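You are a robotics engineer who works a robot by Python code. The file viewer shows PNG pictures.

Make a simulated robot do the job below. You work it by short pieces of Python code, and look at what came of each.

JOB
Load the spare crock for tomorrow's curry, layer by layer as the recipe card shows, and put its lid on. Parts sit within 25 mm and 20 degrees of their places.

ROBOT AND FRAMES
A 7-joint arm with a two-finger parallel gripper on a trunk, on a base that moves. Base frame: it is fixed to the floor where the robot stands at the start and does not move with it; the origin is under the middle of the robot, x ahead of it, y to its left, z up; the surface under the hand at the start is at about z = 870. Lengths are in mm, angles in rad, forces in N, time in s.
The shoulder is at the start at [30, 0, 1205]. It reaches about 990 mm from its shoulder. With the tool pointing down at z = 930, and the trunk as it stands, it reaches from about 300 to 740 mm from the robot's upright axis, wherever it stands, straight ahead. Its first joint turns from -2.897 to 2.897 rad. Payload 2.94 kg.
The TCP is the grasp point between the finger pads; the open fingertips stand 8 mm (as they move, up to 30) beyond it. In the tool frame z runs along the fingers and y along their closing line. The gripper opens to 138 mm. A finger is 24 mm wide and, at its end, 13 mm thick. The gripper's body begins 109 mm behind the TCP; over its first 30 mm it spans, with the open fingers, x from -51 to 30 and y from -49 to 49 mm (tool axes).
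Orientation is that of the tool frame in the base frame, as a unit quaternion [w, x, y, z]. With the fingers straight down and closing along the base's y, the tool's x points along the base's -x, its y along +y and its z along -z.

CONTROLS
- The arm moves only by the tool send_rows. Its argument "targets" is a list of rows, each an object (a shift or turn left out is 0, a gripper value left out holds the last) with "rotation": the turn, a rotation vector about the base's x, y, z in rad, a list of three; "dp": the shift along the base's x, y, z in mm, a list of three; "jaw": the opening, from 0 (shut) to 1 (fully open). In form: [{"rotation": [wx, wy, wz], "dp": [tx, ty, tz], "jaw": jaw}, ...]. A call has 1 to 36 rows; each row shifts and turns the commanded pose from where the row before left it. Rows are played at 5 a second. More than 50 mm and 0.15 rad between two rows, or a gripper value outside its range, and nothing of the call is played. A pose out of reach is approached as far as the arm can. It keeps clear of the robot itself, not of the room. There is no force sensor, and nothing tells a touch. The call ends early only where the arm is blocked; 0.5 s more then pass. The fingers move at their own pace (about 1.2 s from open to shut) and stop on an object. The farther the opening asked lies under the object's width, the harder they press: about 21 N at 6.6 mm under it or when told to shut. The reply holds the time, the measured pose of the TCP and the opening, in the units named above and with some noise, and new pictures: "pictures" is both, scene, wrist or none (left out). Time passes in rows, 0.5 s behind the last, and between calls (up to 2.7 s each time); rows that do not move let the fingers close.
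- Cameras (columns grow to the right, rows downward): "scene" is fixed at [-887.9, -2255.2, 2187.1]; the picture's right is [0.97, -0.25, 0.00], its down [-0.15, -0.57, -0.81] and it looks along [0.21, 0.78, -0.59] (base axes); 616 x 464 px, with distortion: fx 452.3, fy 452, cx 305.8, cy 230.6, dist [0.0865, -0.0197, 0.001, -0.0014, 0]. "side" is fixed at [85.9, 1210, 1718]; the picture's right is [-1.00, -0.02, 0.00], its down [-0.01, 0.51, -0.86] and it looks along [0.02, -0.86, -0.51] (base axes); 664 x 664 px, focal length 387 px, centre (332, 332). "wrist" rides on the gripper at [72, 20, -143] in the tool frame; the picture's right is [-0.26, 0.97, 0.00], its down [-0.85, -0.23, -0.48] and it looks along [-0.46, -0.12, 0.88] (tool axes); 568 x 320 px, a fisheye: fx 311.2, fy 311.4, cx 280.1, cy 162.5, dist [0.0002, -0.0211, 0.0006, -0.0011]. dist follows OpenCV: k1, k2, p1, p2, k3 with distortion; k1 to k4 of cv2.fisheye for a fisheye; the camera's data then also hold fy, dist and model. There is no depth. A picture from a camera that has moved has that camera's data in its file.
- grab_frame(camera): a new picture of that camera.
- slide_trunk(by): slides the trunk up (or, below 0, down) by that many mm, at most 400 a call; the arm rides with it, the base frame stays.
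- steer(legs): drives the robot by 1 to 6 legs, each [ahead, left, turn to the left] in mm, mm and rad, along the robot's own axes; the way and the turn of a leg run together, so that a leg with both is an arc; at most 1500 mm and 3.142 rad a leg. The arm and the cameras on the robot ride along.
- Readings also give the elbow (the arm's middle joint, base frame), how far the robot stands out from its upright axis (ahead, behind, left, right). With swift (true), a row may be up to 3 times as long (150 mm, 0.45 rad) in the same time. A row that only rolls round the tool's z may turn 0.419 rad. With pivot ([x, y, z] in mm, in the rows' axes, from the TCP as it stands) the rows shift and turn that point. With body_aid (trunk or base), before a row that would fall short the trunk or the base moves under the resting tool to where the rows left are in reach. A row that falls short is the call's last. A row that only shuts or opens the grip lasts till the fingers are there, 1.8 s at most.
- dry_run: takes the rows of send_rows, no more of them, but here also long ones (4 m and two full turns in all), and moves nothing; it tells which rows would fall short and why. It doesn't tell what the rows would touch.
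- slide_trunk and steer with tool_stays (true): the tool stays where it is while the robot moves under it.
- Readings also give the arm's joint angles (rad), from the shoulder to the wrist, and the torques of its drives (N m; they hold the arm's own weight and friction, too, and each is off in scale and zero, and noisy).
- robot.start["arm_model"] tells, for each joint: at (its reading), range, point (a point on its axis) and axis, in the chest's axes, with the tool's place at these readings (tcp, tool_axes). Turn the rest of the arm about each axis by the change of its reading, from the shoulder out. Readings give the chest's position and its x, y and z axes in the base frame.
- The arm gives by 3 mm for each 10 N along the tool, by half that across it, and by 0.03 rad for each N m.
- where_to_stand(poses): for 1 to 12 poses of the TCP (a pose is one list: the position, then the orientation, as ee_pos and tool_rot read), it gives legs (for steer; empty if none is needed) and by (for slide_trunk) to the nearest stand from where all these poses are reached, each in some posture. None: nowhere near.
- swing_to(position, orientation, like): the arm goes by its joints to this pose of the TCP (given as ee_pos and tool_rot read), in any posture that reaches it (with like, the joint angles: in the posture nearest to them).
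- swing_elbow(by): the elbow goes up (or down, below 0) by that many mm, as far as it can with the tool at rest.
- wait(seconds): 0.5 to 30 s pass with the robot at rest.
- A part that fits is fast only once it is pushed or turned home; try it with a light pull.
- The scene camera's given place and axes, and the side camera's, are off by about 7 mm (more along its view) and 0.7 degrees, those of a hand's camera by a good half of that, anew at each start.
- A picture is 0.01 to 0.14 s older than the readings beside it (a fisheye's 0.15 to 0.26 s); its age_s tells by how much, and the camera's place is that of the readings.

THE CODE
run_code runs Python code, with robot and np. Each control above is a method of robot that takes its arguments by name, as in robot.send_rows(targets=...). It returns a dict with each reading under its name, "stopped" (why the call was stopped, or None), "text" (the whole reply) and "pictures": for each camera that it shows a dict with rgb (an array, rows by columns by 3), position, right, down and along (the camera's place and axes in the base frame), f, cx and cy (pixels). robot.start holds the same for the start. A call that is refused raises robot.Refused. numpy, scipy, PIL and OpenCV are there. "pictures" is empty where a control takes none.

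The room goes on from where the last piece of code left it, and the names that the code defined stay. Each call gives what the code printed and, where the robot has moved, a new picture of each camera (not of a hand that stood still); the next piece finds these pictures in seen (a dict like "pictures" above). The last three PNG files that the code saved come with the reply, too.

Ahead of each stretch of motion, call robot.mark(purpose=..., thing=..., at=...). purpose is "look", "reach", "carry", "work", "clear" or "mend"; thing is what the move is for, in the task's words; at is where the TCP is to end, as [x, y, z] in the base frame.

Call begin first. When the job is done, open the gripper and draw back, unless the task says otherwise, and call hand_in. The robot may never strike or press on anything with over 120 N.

Request:
begin()

```text
The code runs in /workdir/runs/start0.
clock: 0.0
ee_pos: [406.1, 152.1, 1183.9]
tool_rot: [0.0, 0.0, 1.0, -0.001]
grip_width: 137.9
joint angles: [0.134, 0.112, 0.559, 1.871, -0.065, 1.176, 0.447]
joint torques: [0.6, -9.61, 0.56, -6.75, 0.02, 0.01, -0.05]
elbow: [101.5, 4.8, 1555.3]
trunk travel left (down, up): [-425.0, 29.0]
robot x, y, heading: [-0.7, -1.4, -0.002]
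stands out: [456.0, 283.0, 283.0, 283.0]
chest position: [-0.0, 0.3, 1204.8]
chest axes: [[1.0, 0.0, 0.0], [0.0, 1.0, 0.0], [0.0, 0.0, 1.0]]
at 0 s; pictures: scene, wrist, side
```

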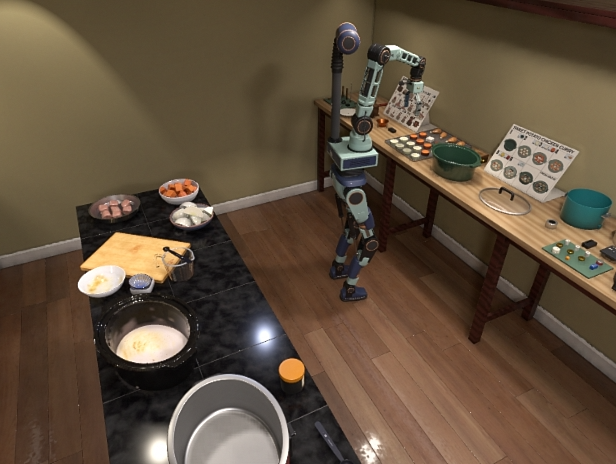

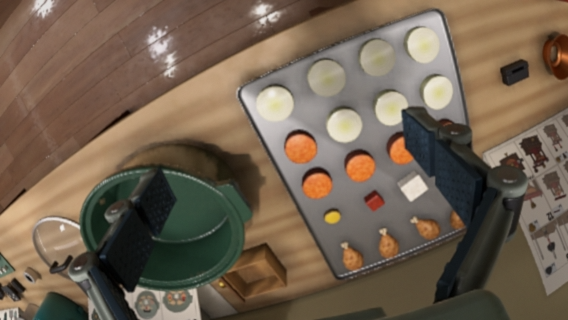

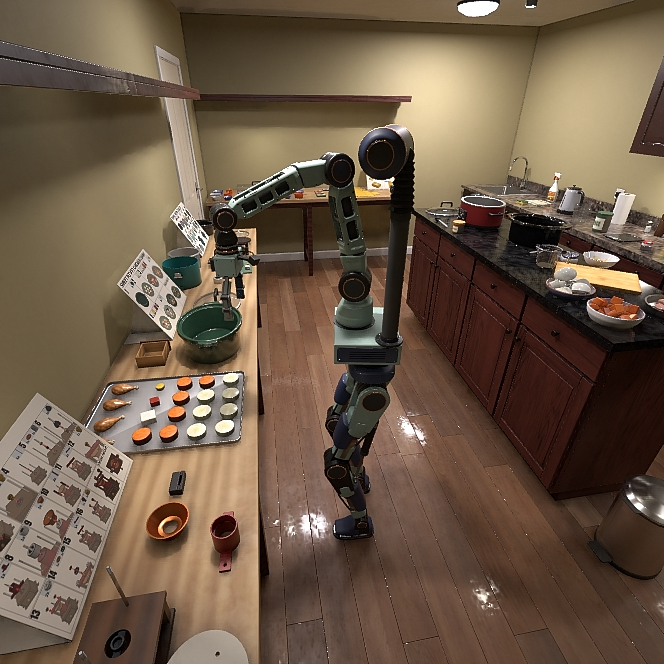

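```python
import cv2, json
from PIL import Image
print({k:(v if k!='pictures' else None) for k,v in robot.start.items()})
P=robot.start['pictures']
for k,v in P.items():
    print(k,{a:(b if a!='rgb' else b.shape) for a,b in v.items()})
def crop(img,box,s,name):
    im=Image.fromarray(img).crop(box)
    im=im.resize((int(im.width*s),int(im.height*s)),Image.LANCZOS); im.save(name)
crop(P['scene']['rgb'],(370,70,616,280),5,'a.png')
crop(P['side']['rgb'],(70,230,290,470),5,'b.png')
crop(P['wrist']['rgb'],(0,0,568,320),2.5,'c.png')
```

```text
{'stopped': None, 'text': 'clock: 0.0\nee_pos: [406.1, 152.1, 1183.9]\ntool_rot: [0.0, 0.0, 1.0, -0.001]\ngrip_width: 137.9\njoint angles: [0.134, 0.112, 0.559, 1.871, -0.065, 1.176, 0.447]\njoint torques: [0.6, -9.61, 0.56, -6.75, 0.02, 0.01, -0.05]\nelbow: [101.5, 4.8, 1555.3]\ntrunk travel left (down, up): [-425.0, 29.0]\nrobot x, y, heading: [-0.7, -1.4, -0.002]\nstands out: [456.0, 283.0, 283.0, 283.0]\nchest position: [-0.0, 0.3, 1204.8]\nchest axes: [[1.0, 0.0, 0.0], [0.0, 1.0, 0.0], [0.0, 0.0, 1.0]]', 'clock': 0.0, 'ee_pos': [406.1, 152.1, 1183.9], 'tool_rot': [0.0, 0.0, 1.0, -0.001], 'grip_width': 137.9, 'joint angles': [0.134, 0.112, 0.559, 1.871, -0.065, 1.176, 0.447], 'joint torques': [0.6, -9.61, 0.56, -6.75, 0.02, 0.01, -0.05], 'elbow': [101.5, 4.8, 1555.3], 'trunk travel left (down, up)': [-425.0, 29.0], 'robot x, y, heading': [-0.7, -1.4, -0.002], 'stands out': [456.0, 283.0, 283.0, 283.0], 'chest position': [-0.0, 0.3, 1204.8], 'chest axes': [[1.0, 0.0, 0.0], [0.0, 1.0, 0.0], [0.0, 0.0, 1.0]], 'pictures': None, 'arm_model': {'at': [0.13387, 0.11118, 0.55798, 1.87117, -0.06388, 1.1767, 0.44593], 'range': [[-2.86234, 2.86234], [-1.46608, 2.05949], [-2.56563, 2.56563], [0.03491, 2.56563], [-2.86234, 2.86234], [-2.00713,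 2.00713], [-3.00197, 3.00197]], 'point': [[30.0, 0.0, -140.0], [30.0, 0.0, 0.0], [41.9, -1.6, 107.3], [100.6, 8.8, 354.6], [206.6, 57.1, 343.1], [404.9, 151.8, 251.7], [404.9, 151.8, 181.7]], 'axis': [[0.0, 0.0, -1.0], [0.1334, 0.9911, 0.0], [0.1099, -0.0148, 0.9938], [-0.4083, 0.9109, 0.0587], [0.8331, 0.3982, -0.3839], [-0.4313, 0.9022, -0.0001], [0.0001, -0.0001, -1.0]], 'slides': [False, False, False, False, False, False, False], 'tcp': [405.0, 151.8, -20.3], 'tool_axes': [[-1.0, 0.0, -0.0001], [0.0, 1.0, -0.0001], [0.0001, -0.0001, -1.0]]}}
scene {'position': array([ -887.9, -2255.2,  2187.1]), 'right': array([ 0.9671, -0.2542,  0.    ]), 'down': array([-0.1498, -0.5697, -0.8081]), 'along': array([ 0.2054,  0.7815, -0.5891]), 'f': 452.3, 'cx': 305.8, 'cy': 230.6, 'fy': 452.0, 'dist': array([ 0.0865, -0.0197,  0.001 , -0.0014,  0.    ]), 'model': 'radial', 'age_s': 0.037, 'rgb': (464, 616, 3)}
wrist {'position': array([ 332.3,  171.2, 1327.8]), 'right': array([2.615e-01, 9.652e-01, 4.000e-04]), 'down': array([ 0.8494, -0.2303,  0.4748]), 'along': array([ 0.4584, -0.1239, -0.88  ]), 'f': 311.2, 'cx': 280.1, 'cy': 162.5, 'fy': 311.4, 'dist': array([ 0.0002, -0.0211,  0.0006, -0.0011]), 'model': 'fisheye', 'age_s': 0.194, 'rgb': (320, 568, 3)}
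side {'position': array([  85.9, 1210. , 1718. ]), 'right': array([-0.9998, -0.0189,  0.    ]), 'down': array([-0.0097,  0.512 , -0.8589]), 'along': array([ 0.0162, -0.8588, -0.5121]), 'f': 387.0, 'cx': 332.0, 'cy': 332.0, 'age_s': 0.043, 'rgb': (664, 664, 3)}
at 0 s; pictures: a.png, b.png, c.png
```

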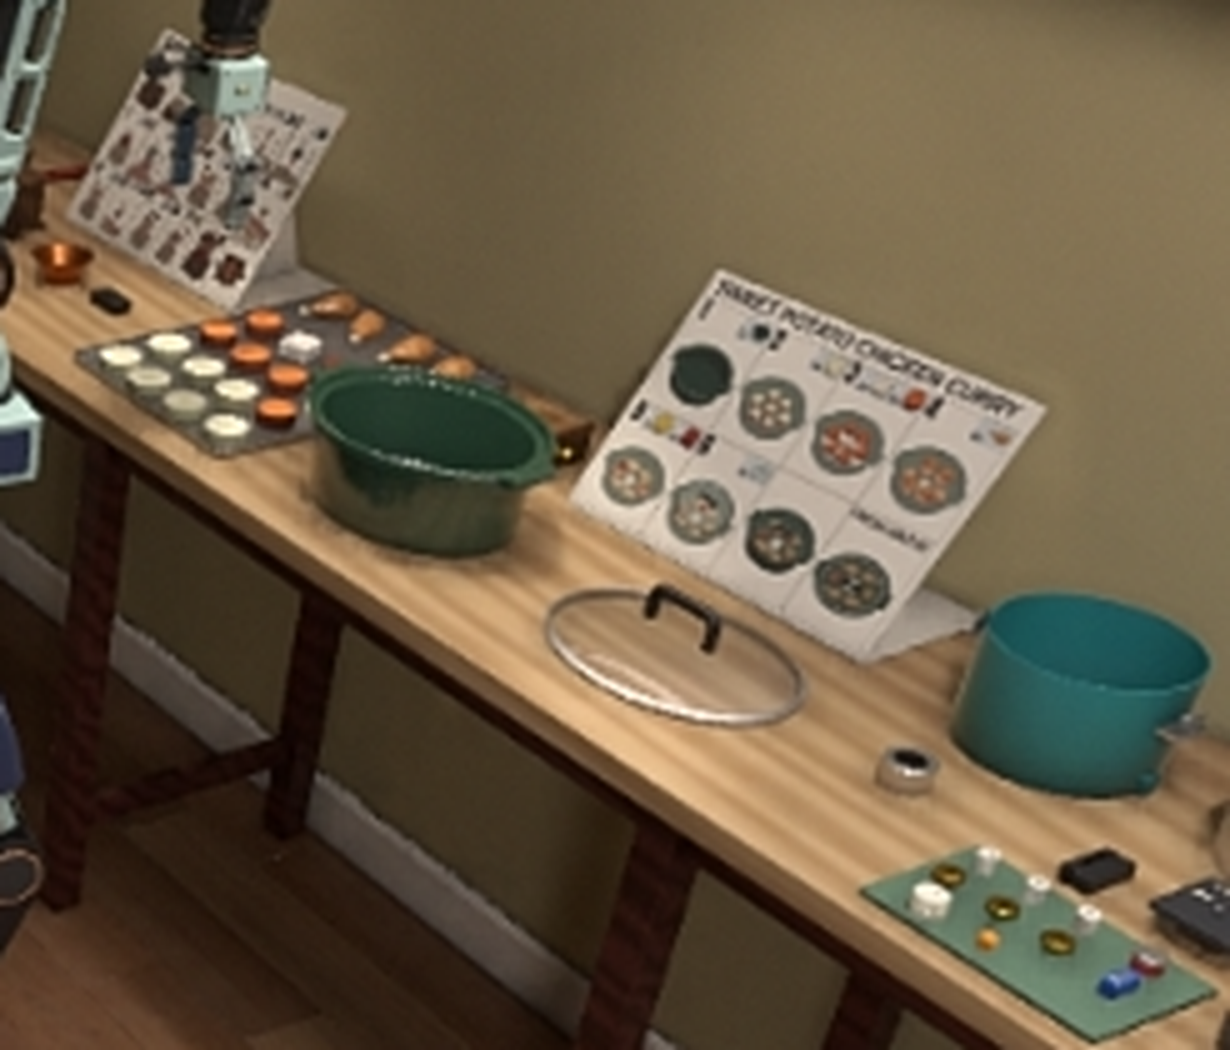

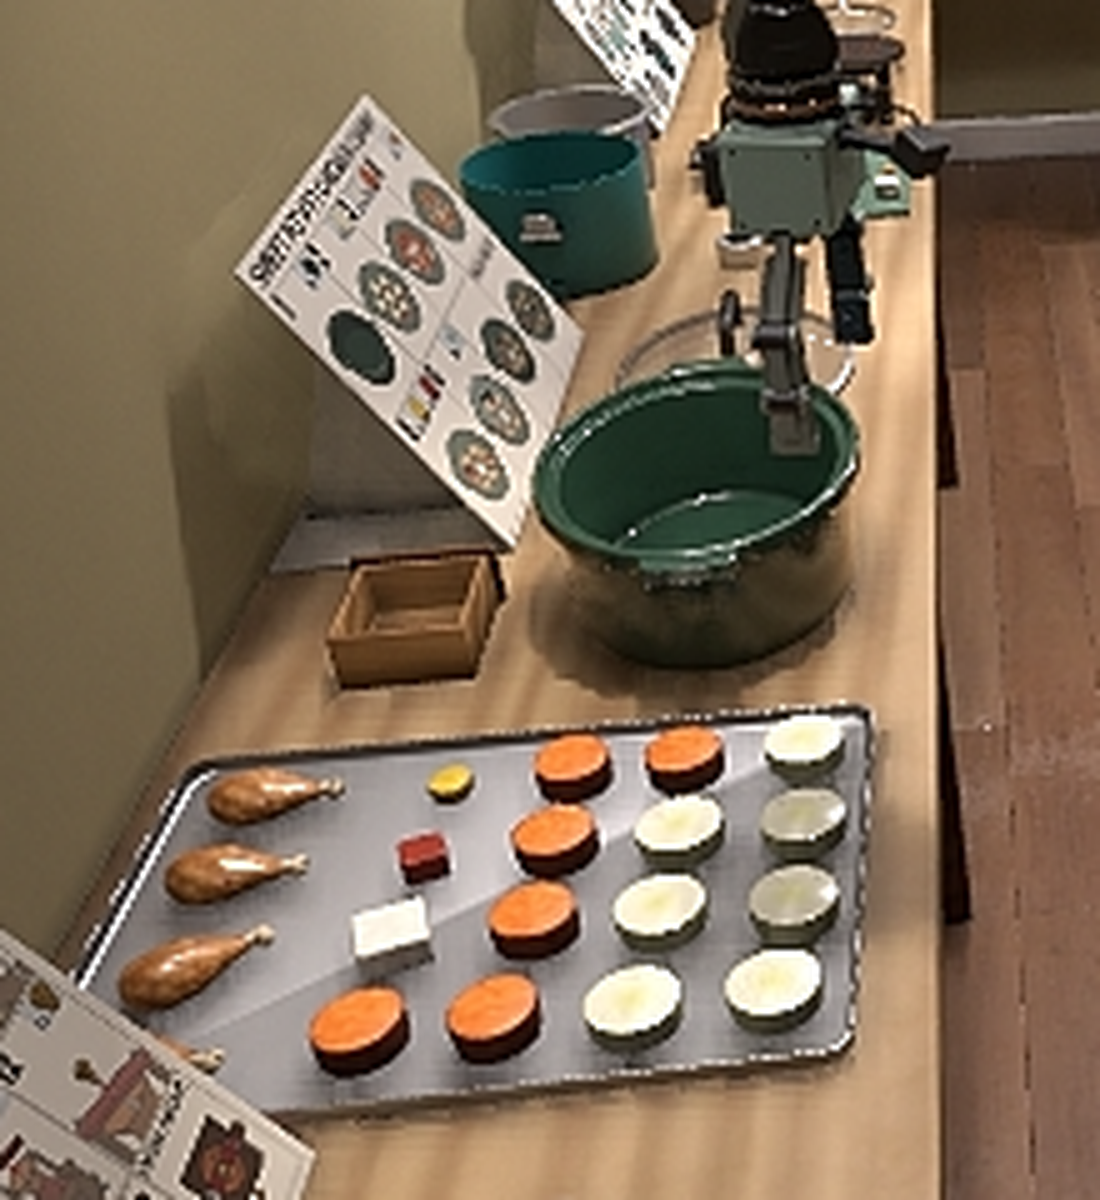

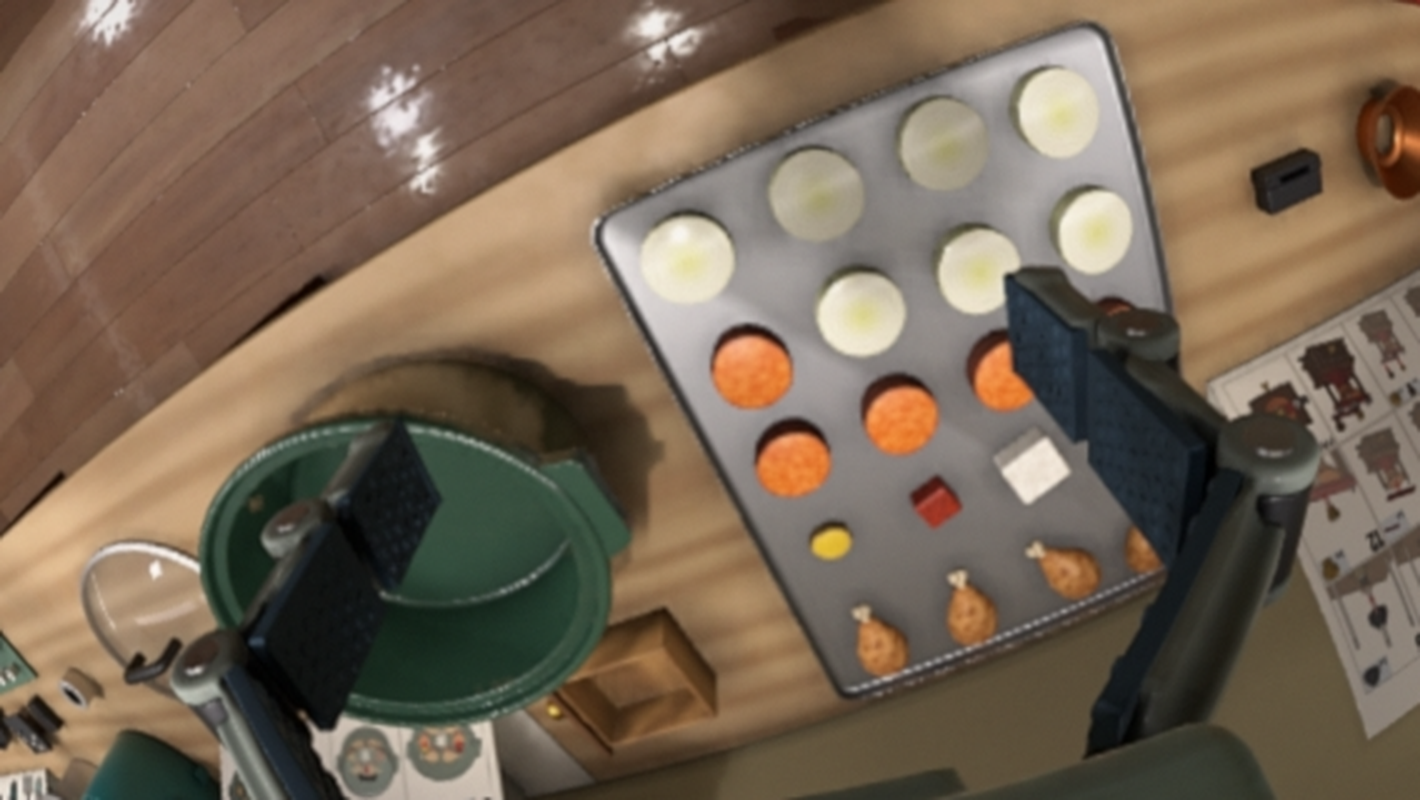

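```python
from scipy.spatial.transform import Rotation as Rot
def camR(c): return np.array([c['right'],c['down'],c['along']],float)
def unproj(c,uv):
    uv=np.array(uv,float).reshape(-1,1,2)
    K=np.array([[c['f'],0,c['cx']],[0,c.get('fy',c['f']),c['cy']],[0,0,1]])
    m=c.get('model')
    if m=='fisheye':
        xd=(uv[:,0,0]-K[0,2])/K[0,0]; yd=(uv[:,0,1]-K[1,2])/K[1,1]
        td=np.hypot(xd,yd); t=td.copy(); k=c['dist']
        for _ in range(20):
            t=td/(1+k[0]*t**2+k[1]*t**4+k[2]*t**6+k[3]*t**8)
        s=np.sin(t)/np.maximum(td,1e-9)
        d=np.c_[xd*s,yd*s,np.cos(t)]
    else:
        n=cv2.undistortPoints(uv,K,np.array(c['dist'],float) if m else None).reshape(-1,2)
        d=np.c_[n,np.ones(len(n))]
    d=d@camR(c); return d/np.linalg.norm(d,axis=1,keepdims=True)
def proj(c,X):
    X=np.array(X,float).reshape(-1,3); p=(X-c['position'])@camR(c).T
    K=np.array([[c['f'],0,c['cx']],[0,c.get('fy',c['f']),c['cy']],[0,0,1]])
    m=c.get('model')
    if m=='fisheye':
        r=np.hypot(p[:,0],p[:,1]); t=np.arctan2(r,p[:,2]); k=c['dist']
        td=t*(1+k[0]*t**2+k[1]*t**4+k[2]*t**6+k[3]*t**8)
        s=td/np.maximum(r,1e-9)
        return np.c_[K[0,0]*p[:,0]*s+K[0,2],K[1,1]*p[:,1]*s+K[1,2]]
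    return cv2.projectPoints(p,np.zeros(3),np.zeros(3),K,np.array(c['dist'],float) if m else None)[0].reshape(-1,2)
def onz(c,uv,z):
    d=unproj(c,uv); t=(z-c['position'][2])/d[:,2]
    return c['position']+d*t[:,None]
def tri(obs):
    A=np.zeros((3,3));b=np.zeros(3);L=[]
    for c,uv in obs:
        d=unproj(c,uv)[0];M=np.eye(3)-np.outer(d,d);A+=M;b+=M@c['position'];L.append((M,c['position']))
    X=np.linalg.solve(A,b); return X,[round(float(np.linalg.norm(M@(X-p))),1) for M,p in L]
np.set_printoptions(precision=1,suppress=True)
S,D,W0=P['scene'],P['side'],P['wrist']
sa=lambda x,y:(370+x/5-0.5,70+y/5-0.5)
sb=lambda x,y:(70+x/5-0.5,230+y/5-0.5)
sc=lambda x,y:(x/2.5-0.5,y/2.5-0.5)
for n,a,b in [('cardTL',(718,268),(235,272)),('cardTR',(1047,405),(365,95)),('cardBL',(570,500),(510,548)),('cardBR',(868,660),(585,335))]:
    print(n,tri([(S,sa(*a)),(D,sb(*b))]))
for n,a,b,c in [('on1',(227,424),(804,741),(688,260)),('on4',(119,354),(773,985),(1058,113)),('sp',(274,408),(684,752),(752,371)),('sp2',(288,375),(572,760),(793,464)),('white',(300,342),(390,927),(1035,470))]:
    print(n,tri([(S,sa(*a)),(D,sb(*b)),(W0,sc(*c))]),tri([(D,sb(*b)),(W0,sc(*c))]))
print('lid',onz(S,[sa(545,630),sa(806,685),sa(675,655)],875))
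print('handle',tri([(S,sa(683,598)),(D,sb(730,295))]))
```

```text
cardTL (array([ 919.4, -118.5, 1122.7]), [5.6, 5.6])
cardTR (array([1004.6, -527.8, 1125.3]), [1.3, 1.3])
cardBL (array([ 780.1, -153.5,  858.5]), [5.5, 5.5])
cardBR (array([ 863.5, -566. ,  863. ]), [1.6, 1.6])
on1 (array([465.4, 123.2, 870.9]), [7.7, 5.7, 4.5]) (array([465.8, 126.6, 880.3]), [0.5, 0.5])
on4 (array([423.9, 365.6, 870.1]), [12.3, 8.6, 8.5]) (array([425.1, 367.6, 883.5]), [0.8, 0.8])
sp (array([543.5, 144. , 875.6]), [11.2, 6.2, 6.7]) (array([544.7, 146.5, 885.2]), [1.1, 1.1])
sp2 (array([594.3, 173.5, 901.2]), [27.6, 14.2, 20.6]) (array([619.2, 157.4, 885.8]), [1.2, 1.2])
white (array([672.1, 325.2, 876.6]), [14.6, 7.4, 9.4]) (array([671.9, 327.4, 888.6]), [1.0, 1.0])
lid [[ 562.1 -439.2  875. ]
 [ 758.5 -605.5  875. ]
 [ 665.1 -519.6  875. ]]
handle (array([ 678.3, -496.4,  934.7]), [6.0, 6.0])
at 0 s; pictures: none, as the robot has not moved
```

```python
def avg(cam,n=8):
    fr=[robot.grab_frame(camera=cam)['pictures'][cam] for _ in range(n)]
    c=dict(fr[-1]); c['rgb']=np.mean([f['rgb'].astype(float) for f in fr],0).round().astype(np.uint8); return c
S=avg('scene');D=avg('side');W0=avg('wrist',4)
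def rect(img,pts,name,w=1260,h=900):
    H=cv2.getPerspectiveTransform(np.float32([[0,0],[w,0],[0,h],[w,h]]),np.float32(pts))
    o=cv2.warpPerspective(img,H,(w,h),flags=cv2.INTER_LANCZOS4|cv2.WARP_INVERSE_MAP)
    Image.fromarray(o).save(name)
rect(S['rgb'],[sa(718,268),sa(1047,405),sa(570,500),sa(868,660)],'a.png')
rect(D['rgb'],[sb(235,272),sb(365,95),sb(510,548),sb(585,335)],'b.png')
r=robot.grab_frame(camera='wrist'); print(r['text'])
```

```text
taken
at 0 s; pictures: a.png, b.png
```

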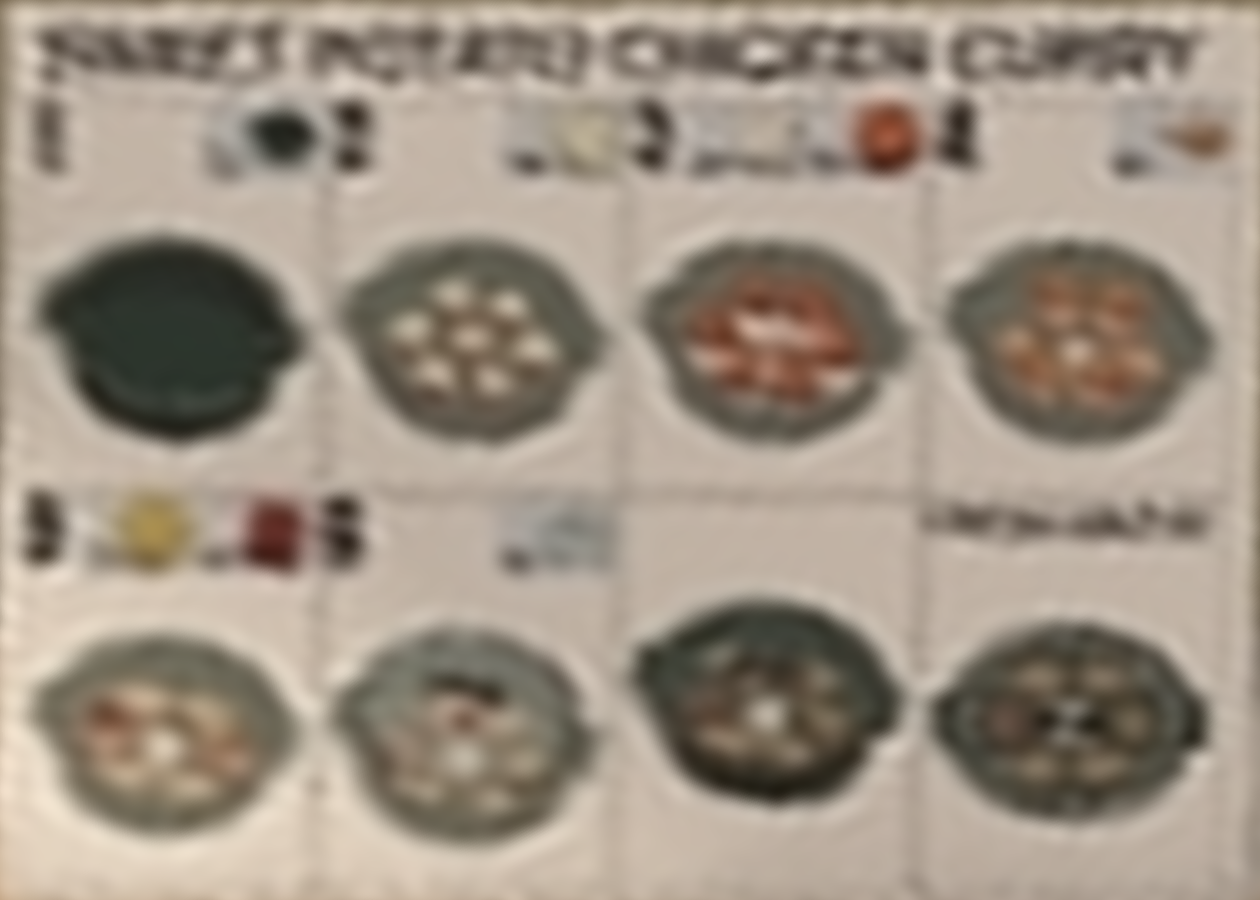

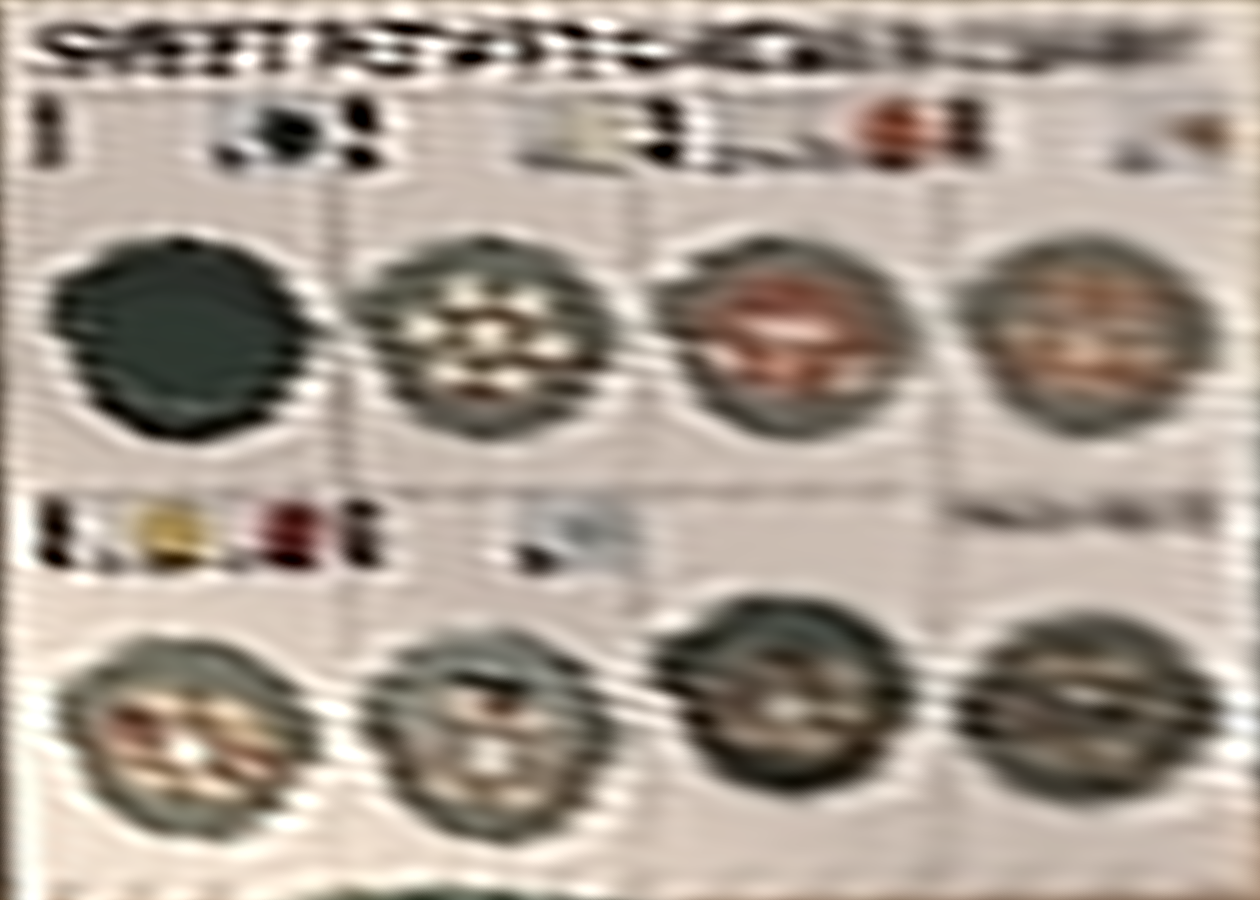

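```python
print('edge side',onz(D,[(257,400),(258,480),(260,600),(256,260)],865))
print('edge wrist',onz(W0,[sc(600,130),sc(300,275),sc(870,2),sc(30,505)],865))
print('wall',onz(D,[sb(275,575),sb(130,830)],865))
for n,b,c in [('d1',(250,795),(882,648)),('d2',(210,873),(972,613)),('d3',(165,972),(1072,574)),('gin',(450,779),(830,543)),('red',(423,847),(938,508))]:
    print(n,tri([(D,sb(*b)),(W0,sc(*c))]))
print('rim',onz(W0,[sc(203,565),sc(400,418),sc(610,590),sc(420,724),sc(608,505)],975))
print('rim',onz(D,[sb(534,485),sb(858,445),sb(690,560),sb(705,372)],975))
print(json.dumps(robot.start['arm_model']))
crop(D['rgb'],(170,280,260,375),12,'a.png')
crop(S['rgb'],(425,130,545,225),10,'b.png')
crop(D['rgb'],(190,120,440,560),2.5,'c.png')
```

```text
edge side [[  353.8   225.6   865. ]
 [  292.6   540.9   865. ]
 [  236.6   824.1   865. ]
 [  604.9 -1091.    865. ]]
edge wrist [[ 377.9   96.8  865. ]
 [ 402.4 -131.8  865. ]
 [ 342.1  269.5  865. ]
 [ 501.6 -599.5  865. ]]
wall [[ 958.  -104.8  865. ]
 [ 903.1  213.   865. ]]
d1 (array([825.9, 194. , 880.3]), [0.6, 0.6])
d2 (array([811.8, 273.3, 880.3]), [1.5, 1.5])
d3 (array([794.5, 362.3, 882. ]), [0.2, 0.2])
gin (array([700.6, 170. , 877.9]), [0.8, 0.8])
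red (array([683.4, 251.9, 887.9]), [1.4, 1.4])
rim [[ 545.8 -250.6  975. ]
 [ 479.2  -39.4  975. ]
 [ 622.8   35.2  975. ]
 [ 723.7 -156.4  975. ]
 [ 562.1   54.9  975. ]]
rim [[ 708.   -66.   975. ]
 [ 473.3 -134.1  975. ]
 [ 556.4   39.2  975. ]
 [ 632.4 -260.4  975. ]]
{"at": [0.13387, 0.11118, 0.55798, 1.87117, -0.06388, 1.1767, 0.44593], "range": [[-2.86234, 2.86234], [-1.46608, 2.05949], [-2.56563, 2.56563], [0.03491, 2.56563], [-2.86234, 2.86234], [-2.00713, 2.00713], [-3.00197, 3.00197]], "point": [[30.0, 0.0, -140.0], [30.0, 0.0, 0.0], [41.9, -1.6, 107.3], [100.6, 8.8, 354.6], [206.6, 57.1, 343.1], [404.9, 151.8, 251.7], [404.9, 151.8, 181.7]], "axis": [[0.0, 0.0, -1.0], [0.1334, 0.9911, 0.0], [0.1099, -0.0148, 0.9938], [-0.4083, 0.9109, 0.0587], [0.8331, 0.3982, -0.3839], [-0.4313, 0.9022, -0.0001], [0.0001, -0.0001, -1.0]], "slides": [false, false, false, false, false, false, false], "tcp": [405.0, 151.8, -20.3], "tool_axes": [[-1.0, 0.0, -0.0001], [0.0, 1.0, -0.0001], [0.0001, -0.0001, -1.0]]}
at 0 s; pictures: a.png, b.png, c.png
```

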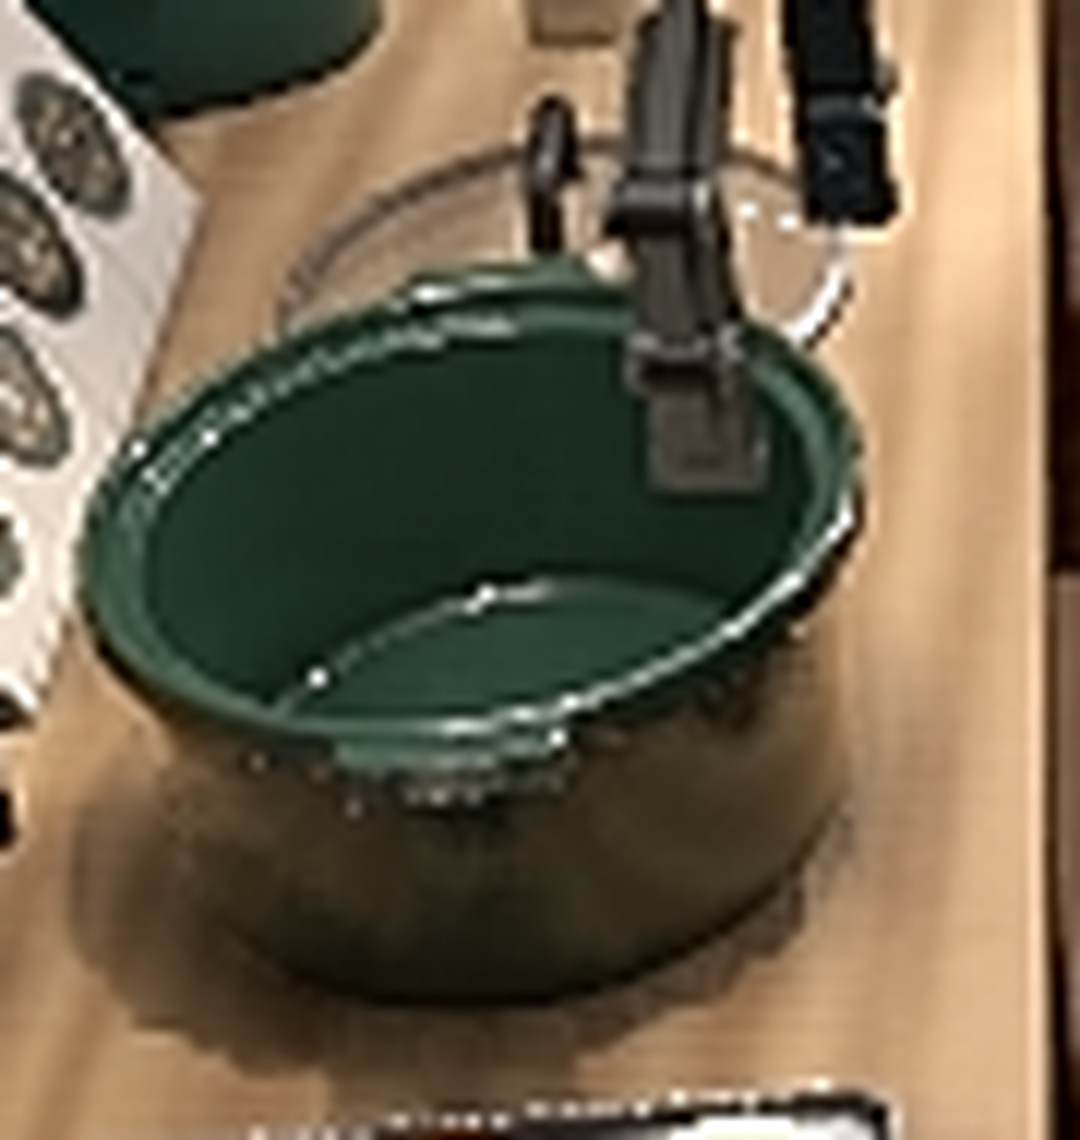

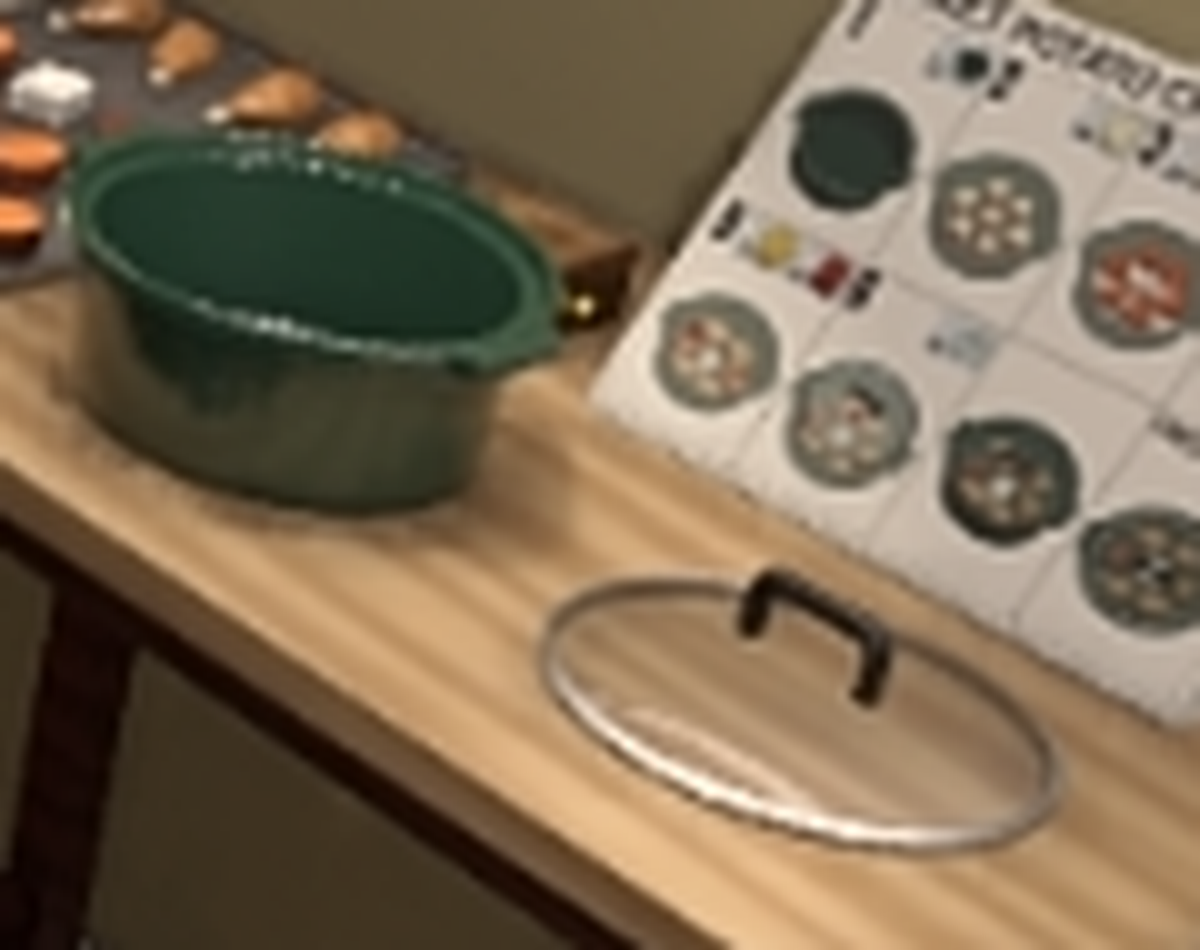

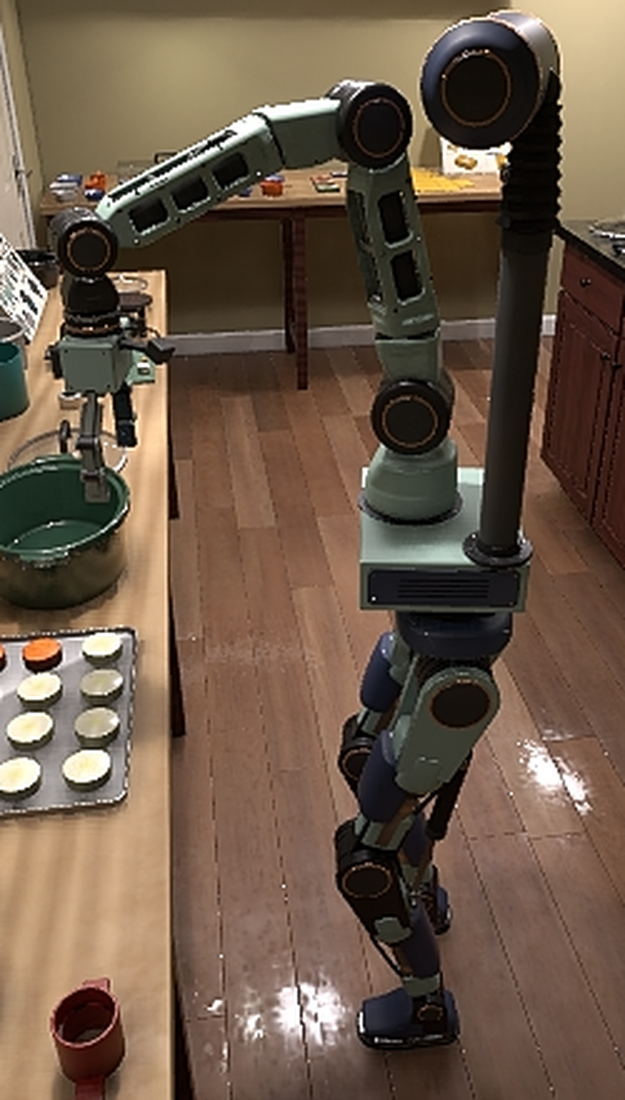

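```python
from scipy.optimize import minimize, least_squares
from scipy.spatial.transform import Slerp
TH=0.194
U=np.array([np.cos(TH),np.sin(TH),0]);V=np.array([-np.sin(TH),np.cos(TH),0]);Z=np.array([0,0,1.])
def q2R(q): return Rot.from_quat([q[1],q[2],q[3],q[0]])
def R2q(R):
    q=R.as_quat(); return [float(q[3]),float(q[0]),float(q[1]),float(q[2])]
RD=q2R([0,0,1,0])
def down(yaw): return Rot.from_rotvec([0,0,yaw])*RD
CT=np.array([72,20,-143.]); CR=np.array([[-0.26,0.97,0],[-0.85,-0.23,-0.48],[-0.46,-0.12,0.88]])
R0=q2R(robot.start['tool_rot']); Wc=P['wrist']
CR=camR(Wc)@R0.as_matrix(); print(np.round(CR,4).tolist(), R0.inv().apply(Wc['position']-np.array(robot.start['ee_pos'])))
def wcam(p,R):
    c={k:Wc[k] for k in ('f','fy','cx','cy','dist','model')}
    M=CR@R.as_matrix().T
    c.update(position=np.array(p)+R.apply(CT),right=M[0],down=M[1],along=M[2]); return c
mask=np.zeros((320,568),np.uint8)
for poly in ([(400,420),(440,500),(385,600),(330,725),(370,800),(230,800),(175,690),(180,640),(240,630),(265,510),(320,490),(360,435)],
 [(1005,270),(1060,268),(1100,310),(1175,310),(1180,390),(1230,420),(1315,440),(1300,580),(1220,725),(1275,800),(780,800),(1090,750),(1095,700),(1165,570),(1075,440),(1015,375)]):
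    cv2.fillPoly(mask,[np.int32(np.array(poly)/2.5)],1)
big=np.ones((920,1168),np.uint8); big[300:620,300:868]=mask
sd=cv2.distanceTransform(1-big,cv2.DIST_L2,5)-cv2.distanceTransform(big,cv2.DIST_L2,5)
from scipy.ndimage import map_coordinates
cTL=np.array([919.4,-118.5,1126]); cr=-V.copy(); cd=np.array([780.1-919.4,-153.5+118.5,858.5-1122.7]); cd-=cr*(cd@cr); cd/=np.linalg.norm(cd); cn=np.cross(cd,cr); print(cn)
def card(x,y): return cTL+np.outer(np.atleast_1d(x),cr)+np.outer(np.atleast_1d(y),cd)
def box(x0,x1,y0,y1): 
    g=np.array([(x,y) for x in np.linspace(x0,x1,6) for y in np.linspace(y0,y1,4)]); return card(g[:,0],g[:,1])
def opt(pts,c0):
    def pose(x): return x[:3]*100,Rot.from_rotvec(x[3:])*Rot.from_rotvec(-V*0.55)*down(TH)
    def cost(x):
        p,R=pose(x); c=wcam(p,R); uv=proj(c,pts)
        m=map_coordinates(sd,[uv[:,1]+300,uv[:,0]+300],order=1,mode='nearest')
        d=pts-c['position']; r=np.linalg.norm(d,axis=1); res=r/np.sqrt(np.maximum(-(d@cn)/r,0.05))
        tips=p+R.apply([[sx*12,sy*82,10] for sx in(-1,1) for sy in(-1,1)])
        cl=((tips-cTL)@cn).min()
        return res.mean()+5*np.maximum(8-m,0).sum()+20*max(50-cl,0)+30*np.sum(x[3:]**2)
    best=None
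    for i in range(6):
        x0=np.r_[(c0+cn*110)/100,0,0,0]+np.random.randn(6)*0.08
        r=minimize(cost,x0,method='Nelder-Mead',options=dict(maxfev=2500))
        if best is None or r.fun<best.fun: best=r
    p,R=pose(best.x); print(best.fun,p,np.round(best.x[3:],2).tolist(),(p-cTL)@cn,wcam(p,R)['position'],'wrist',p-R.apply([0,0,272])); return p,R
LA=opt(np.r_[box(112,208,32,150),box(8,200,165,280)],card(130,170)[0])
LB=opt(np.r_[box(212,410,32,150),box(300,408,165,275)],card(310,150)[0])
```

```text
[[-0.2615, 0.9652, -0.0023], [-0.8494, -0.2312, -0.4743], [-0.4584, -0.1221, 0.8802]] [  73.8   18.8 -143.9]
[-0.9 -0.2  0.5]
293.5214928076747 [ 792.  -257.3 1054.1] [0.03, 0.09, 0.08] 99.07971186159895 [ 663.8 -277.2 1150. ] wrist [ 676.8 -301.4 1296.5]
280.94034842641554 [ 829.2 -451.8 1027.9] [-0.13, -0.06, 0.12] 87.42794492275044 [ 687.9 -465.1 1104.5] wrist [ 677.7 -466.7 1253.3]
at 0 s; pictures: none, as the robot has not moved
```

```python
cur={'p':np.array(robot.start['ee_pos'],float),'R':q2R(robot.start['tool_rot']),'jaw':1.0}
last=robot.start
def sync(r):
    global last
    last=r; cur['p']=np.array(r['ee_pos'],float); cur['R']=q2R(r['tool_rot'])
def plan(wps,vmax=46,wmax=0.135,acc=22,start=None):
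    """wps: dicts p,R,jaw,v (mm/row on the leg leading to it), r (blend radius)"""
    st=start or cur
    pts=[dict(p=st['p'],R=st['R'],jaw=st['jaw'])]
    for w in wps:
        w=dict(w); w['p']=np.array(w.get('p',pts[-1]['p']),float); w.setdefault('R',pts[-1]['R']); w.setdefault('jaw',pts[-1]['jaw']); pts.append(w)
    n=len(pts)-1
    L=np.array([max(np.linalg.norm(pts[i+1]['p']-pts[i]['p']),(pts[i+1]['R']*pts[i]['R'].inv()).magnitude()*vmax/wmax,1e-3) for i in range(n)])
    s=np.r_[0,np.cumsum(L)]
    ss=np.linspace(0,s[-1],max(int(s[-1]*2),20))
    F=np.clip((ss[:,None]-s[None,:-1])/L[None,:],0,1)
    for i in range(1,n):
        r=min(pts[i].get('r',40),L[i-1]*0.5,L[i]*0.5)
        if r<=0: continue
        m=np.abs(ss-s[i])<r; t=(ss[m]-s[i]+r)/(2*r)
        F[m,i-1]=1-r/L[i-1]*(1-t)**2; F[m,i]=r/L[i]*t**2
    vl=np.array([pts[min(np.searchsorted(s,x,side='left'),n) or 1].get('v',vmax) for x in ss],float)
    ds=ss[1]-ss[0]; vl[0]=min(vl[0],5); vl[-1]=min(vl[-1],3)
    for i in range(1,len(ss)): vl[i]=min(vl[i],np.sqrt(vl[i-1]**2+2*acc*ds))
    for i in range(len(ss)-2,-1,-1): vl[i]=min(vl[i],np.sqrt(vl[i+1]**2+2*acc*ds))
    t=np.r_[0,np.cumsum(ds/((vl[1:]+vl[:-1])/2))]; N=max(int(np.ceil(t[-1])),1)
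    out=[]
    for k in range(1,N+1):
        f=np.array([np.interp(k*t[-1]/N,t,F[:,i]) for i in range(n)])
        p=pts[0]['p'].copy();R=pts[0]['R'];j=pts[0]['jaw']
        for i in range(n):
            p=p+f[i]*(pts[i+1]['p']-pts[i]['p']); R=Rot.from_rotvec(f[i]*(pts[i+1]['R']*pts[i]['R'].inv()).as_rotvec())*R; j+=f[i]*(pts[i+1]['jaw']-pts[i]['jaw'])
        out.append((p,R,float(np.clip(j,0,1))))
    return out
def torows(tr,start=None):
    st=start or cur; p,R=st['p'],st['R']; rows=[]
    for q,S_,j in tr:
        rows.append({'dp':[float(x) for x in q-p],'rotation':[float(x) for x in (S_*R.inv()).as_rotvec()],'jaw':j}); p,R=q,S_
    return rows
def play(tr,**kw):
    global last
    for i in range(0,len(tr),36):
        ch=tr[i:i+36]; r=robot.send_rows(targets=torows(ch),**kw); last=r
        cur.update(p=ch[-1][0],R=ch[-1][1],jaw=ch[-1][2])
        e=np.array(r['ee_pos'])-cur['p']; a=(q2R(r['tool_rot'])*cur['R'].inv()).as_rotvec()
        print('t',r['clock'],'rows',len(ch),'pos',r['ee_pos'],'err',e,'rot',np.round(a,3).tolist(),'w',r['grip_width'],'stop',r['stopped'])
        if r['stopped']: print(r['text']); sync(r); raise RuntimeError('stopped')
    return r
def go(wps,**kw): return play(plan(wps),**kw)
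def dry(wps): 
    tr=plan(wps); print(len(tr)); print(robot.dry_run(targets=torows(tr[:36]))['text'])
robot.mark(purpose='look',thing='recipe card',at=[float(x) for x in LA[0]])
r=robot.steer(legs=[[85,-75,0]]); print(r['text']); sync(r)
dry([dict(p=LA[0],R=LA[1]),dict(p=LB[0],R=LB[1])])
```

```text
clock: 1.6
ee_pos: [493.1, 79.5, 1184.2]
tool_rot: [0.0, 0.0, 1.0, -0.001]
grip_width: 137.9
joint angles: [0.134, 0.112, 0.559, 1.871, -0.065, 1.176, 0.447]
joint torques: [0.51, -9.74, 0.52, -6.53, 0.04, -0.04, -0.08]
elbow: [189.4, -62.2, 1559.0]
trunk travel left (down, up): [-425.0, 29.0]
robot x, y, heading: [89.8, -71.2, 0.001]
stands out: [456.0, 283.0, 283.0, 283.0]
chest position: [88.0, -72.4, 1204.8]
chest axes: [[1.0, -0.0001, -0.0003], [0.0001, 1.0, 0.0002], [0.0003, -0.0002, 1.0]]
17
every row is in reach
at 2 s; pictures: scene, wrist, side
```

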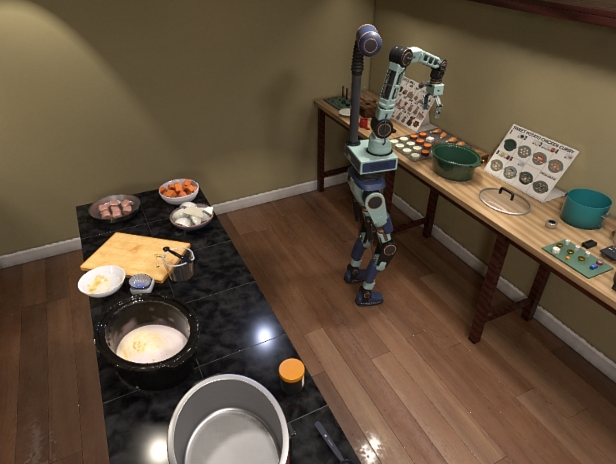

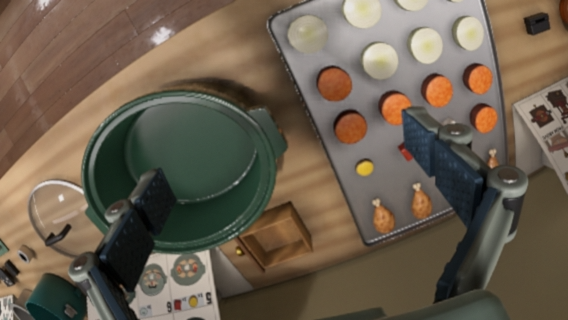

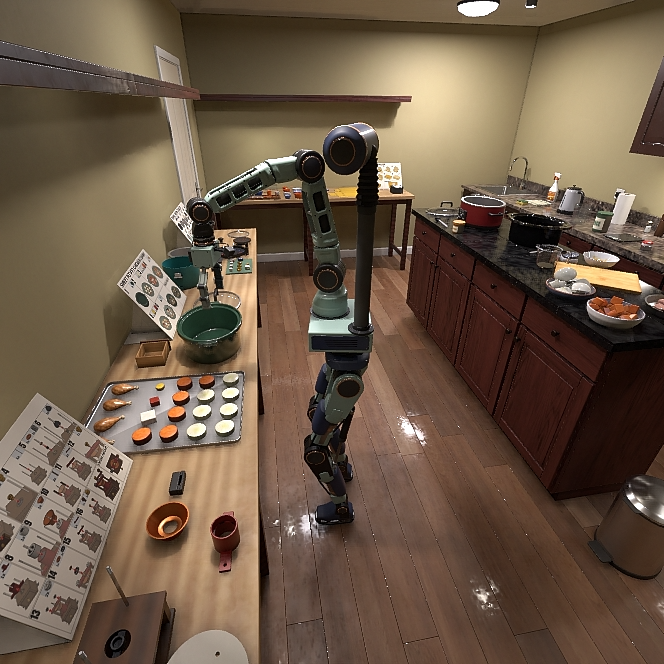

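```python
W1=avg('wrist',6); D1=avg('side',6); S1=avg('scene',6)
W1['ee']=(np.array(last['ee_pos']),q2R(last['tool_rot']))
r=go([dict(p=(LA[0]+cur['p'])/2+[0,0,25],R=Slerp([0,1],Rot.concatenate([cur['R'],LA[1]]))(0.55),r=150),dict(p=LA[0],R=LA[1])])
WA=avg('wrist',16)
def rectcard(c,x0,x1,y0,y1,s,name=None,img=None):
    xs,ys=np.meshgrid(np.arange(x0,x1,1/s),np.arange(y0,y1,1/s))
    uv=proj(c,card(xs.ravel(),ys.ravel())).reshape(xs.shape+(2,)).astype(np.float32)
    o=cv2.remap(c['rgb'] if img is None else img,uv[...,0],uv[...,1],cv2.INTER_LANCZOS4)
    if name: Image.fromarray(o).save(name)
    return o
rectcard(WA,-20,440,-20,320,3,'a.png');
```

```text
t 4.4 rows 12 pos [792.8, -258.4, 1054.0] err [ 0.8 -1.1 -0.1] rot [0.0, 0.004, 0.005] w 137.9 stop None
at 4 s; pictures: scene, wrist, side, a.png
```

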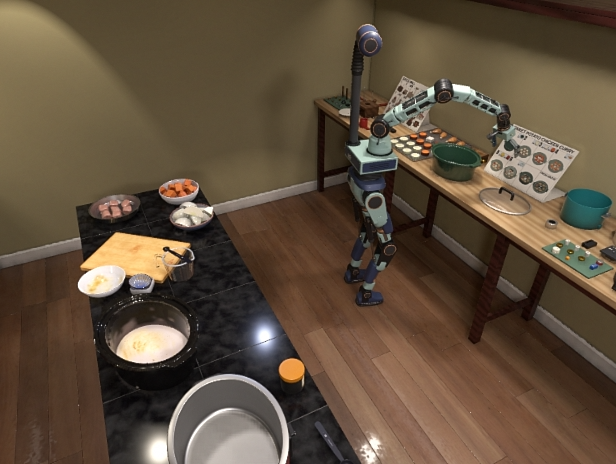

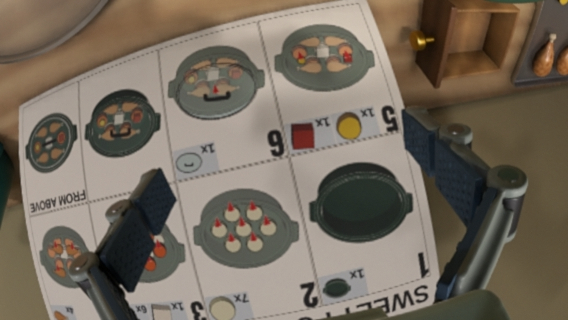

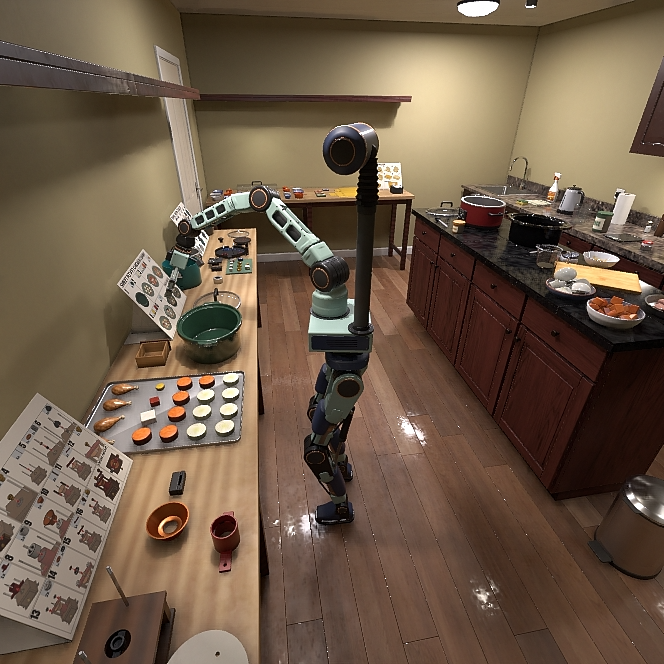

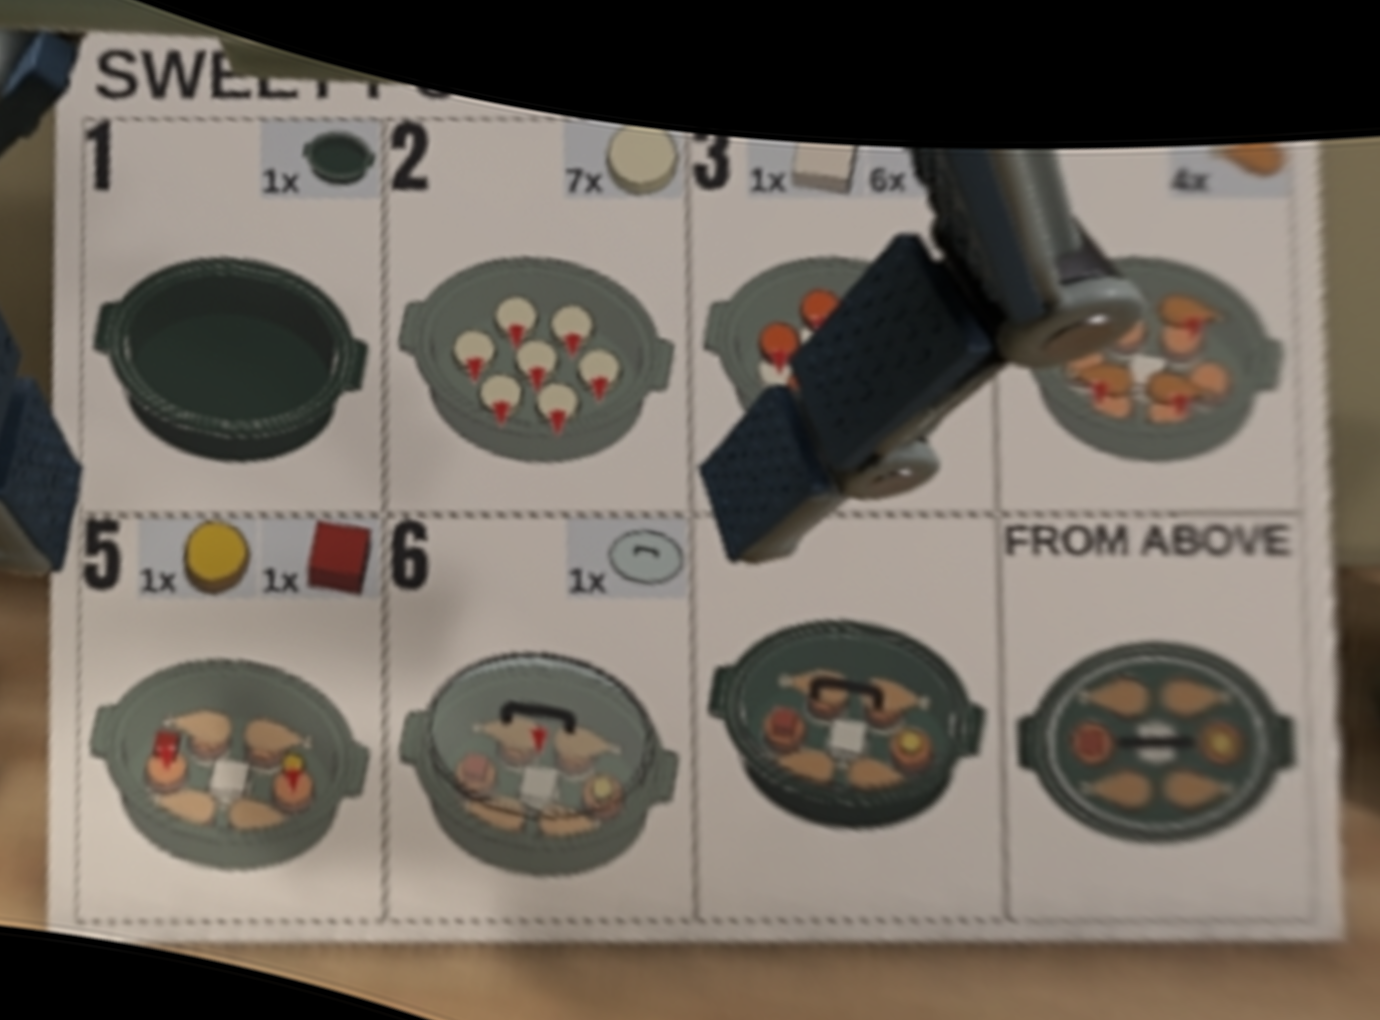

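```python
WA['ee']=(np.array(last['ee_pos']),q2R(last['tool_rot']))
D2=avg('side',6)
robot.mark(purpose='look',thing='recipe card',at=[float(x) for x in LB[0]])
r=go([dict(p=LB[0],R=LB[1])])
WB=avg('wrist',16); WB['ee']=(np.array(last['ee_pos']),q2R(last['tool_rot']))
rectcard(WB,200,425,20,300,5.5,'a.png');
rectcard(WA,0,215,20,300,5.5,'b.png');
```

```text
t 6.3 rows 7 pos [828.7, -450.3, 1028.7] err [-0.5  1.5  0.8] rot [0.003, -0.0, 0.005] w 137.9 stop None
at 6 s; pictures: scene, wrist, side, a.png, b.png
```

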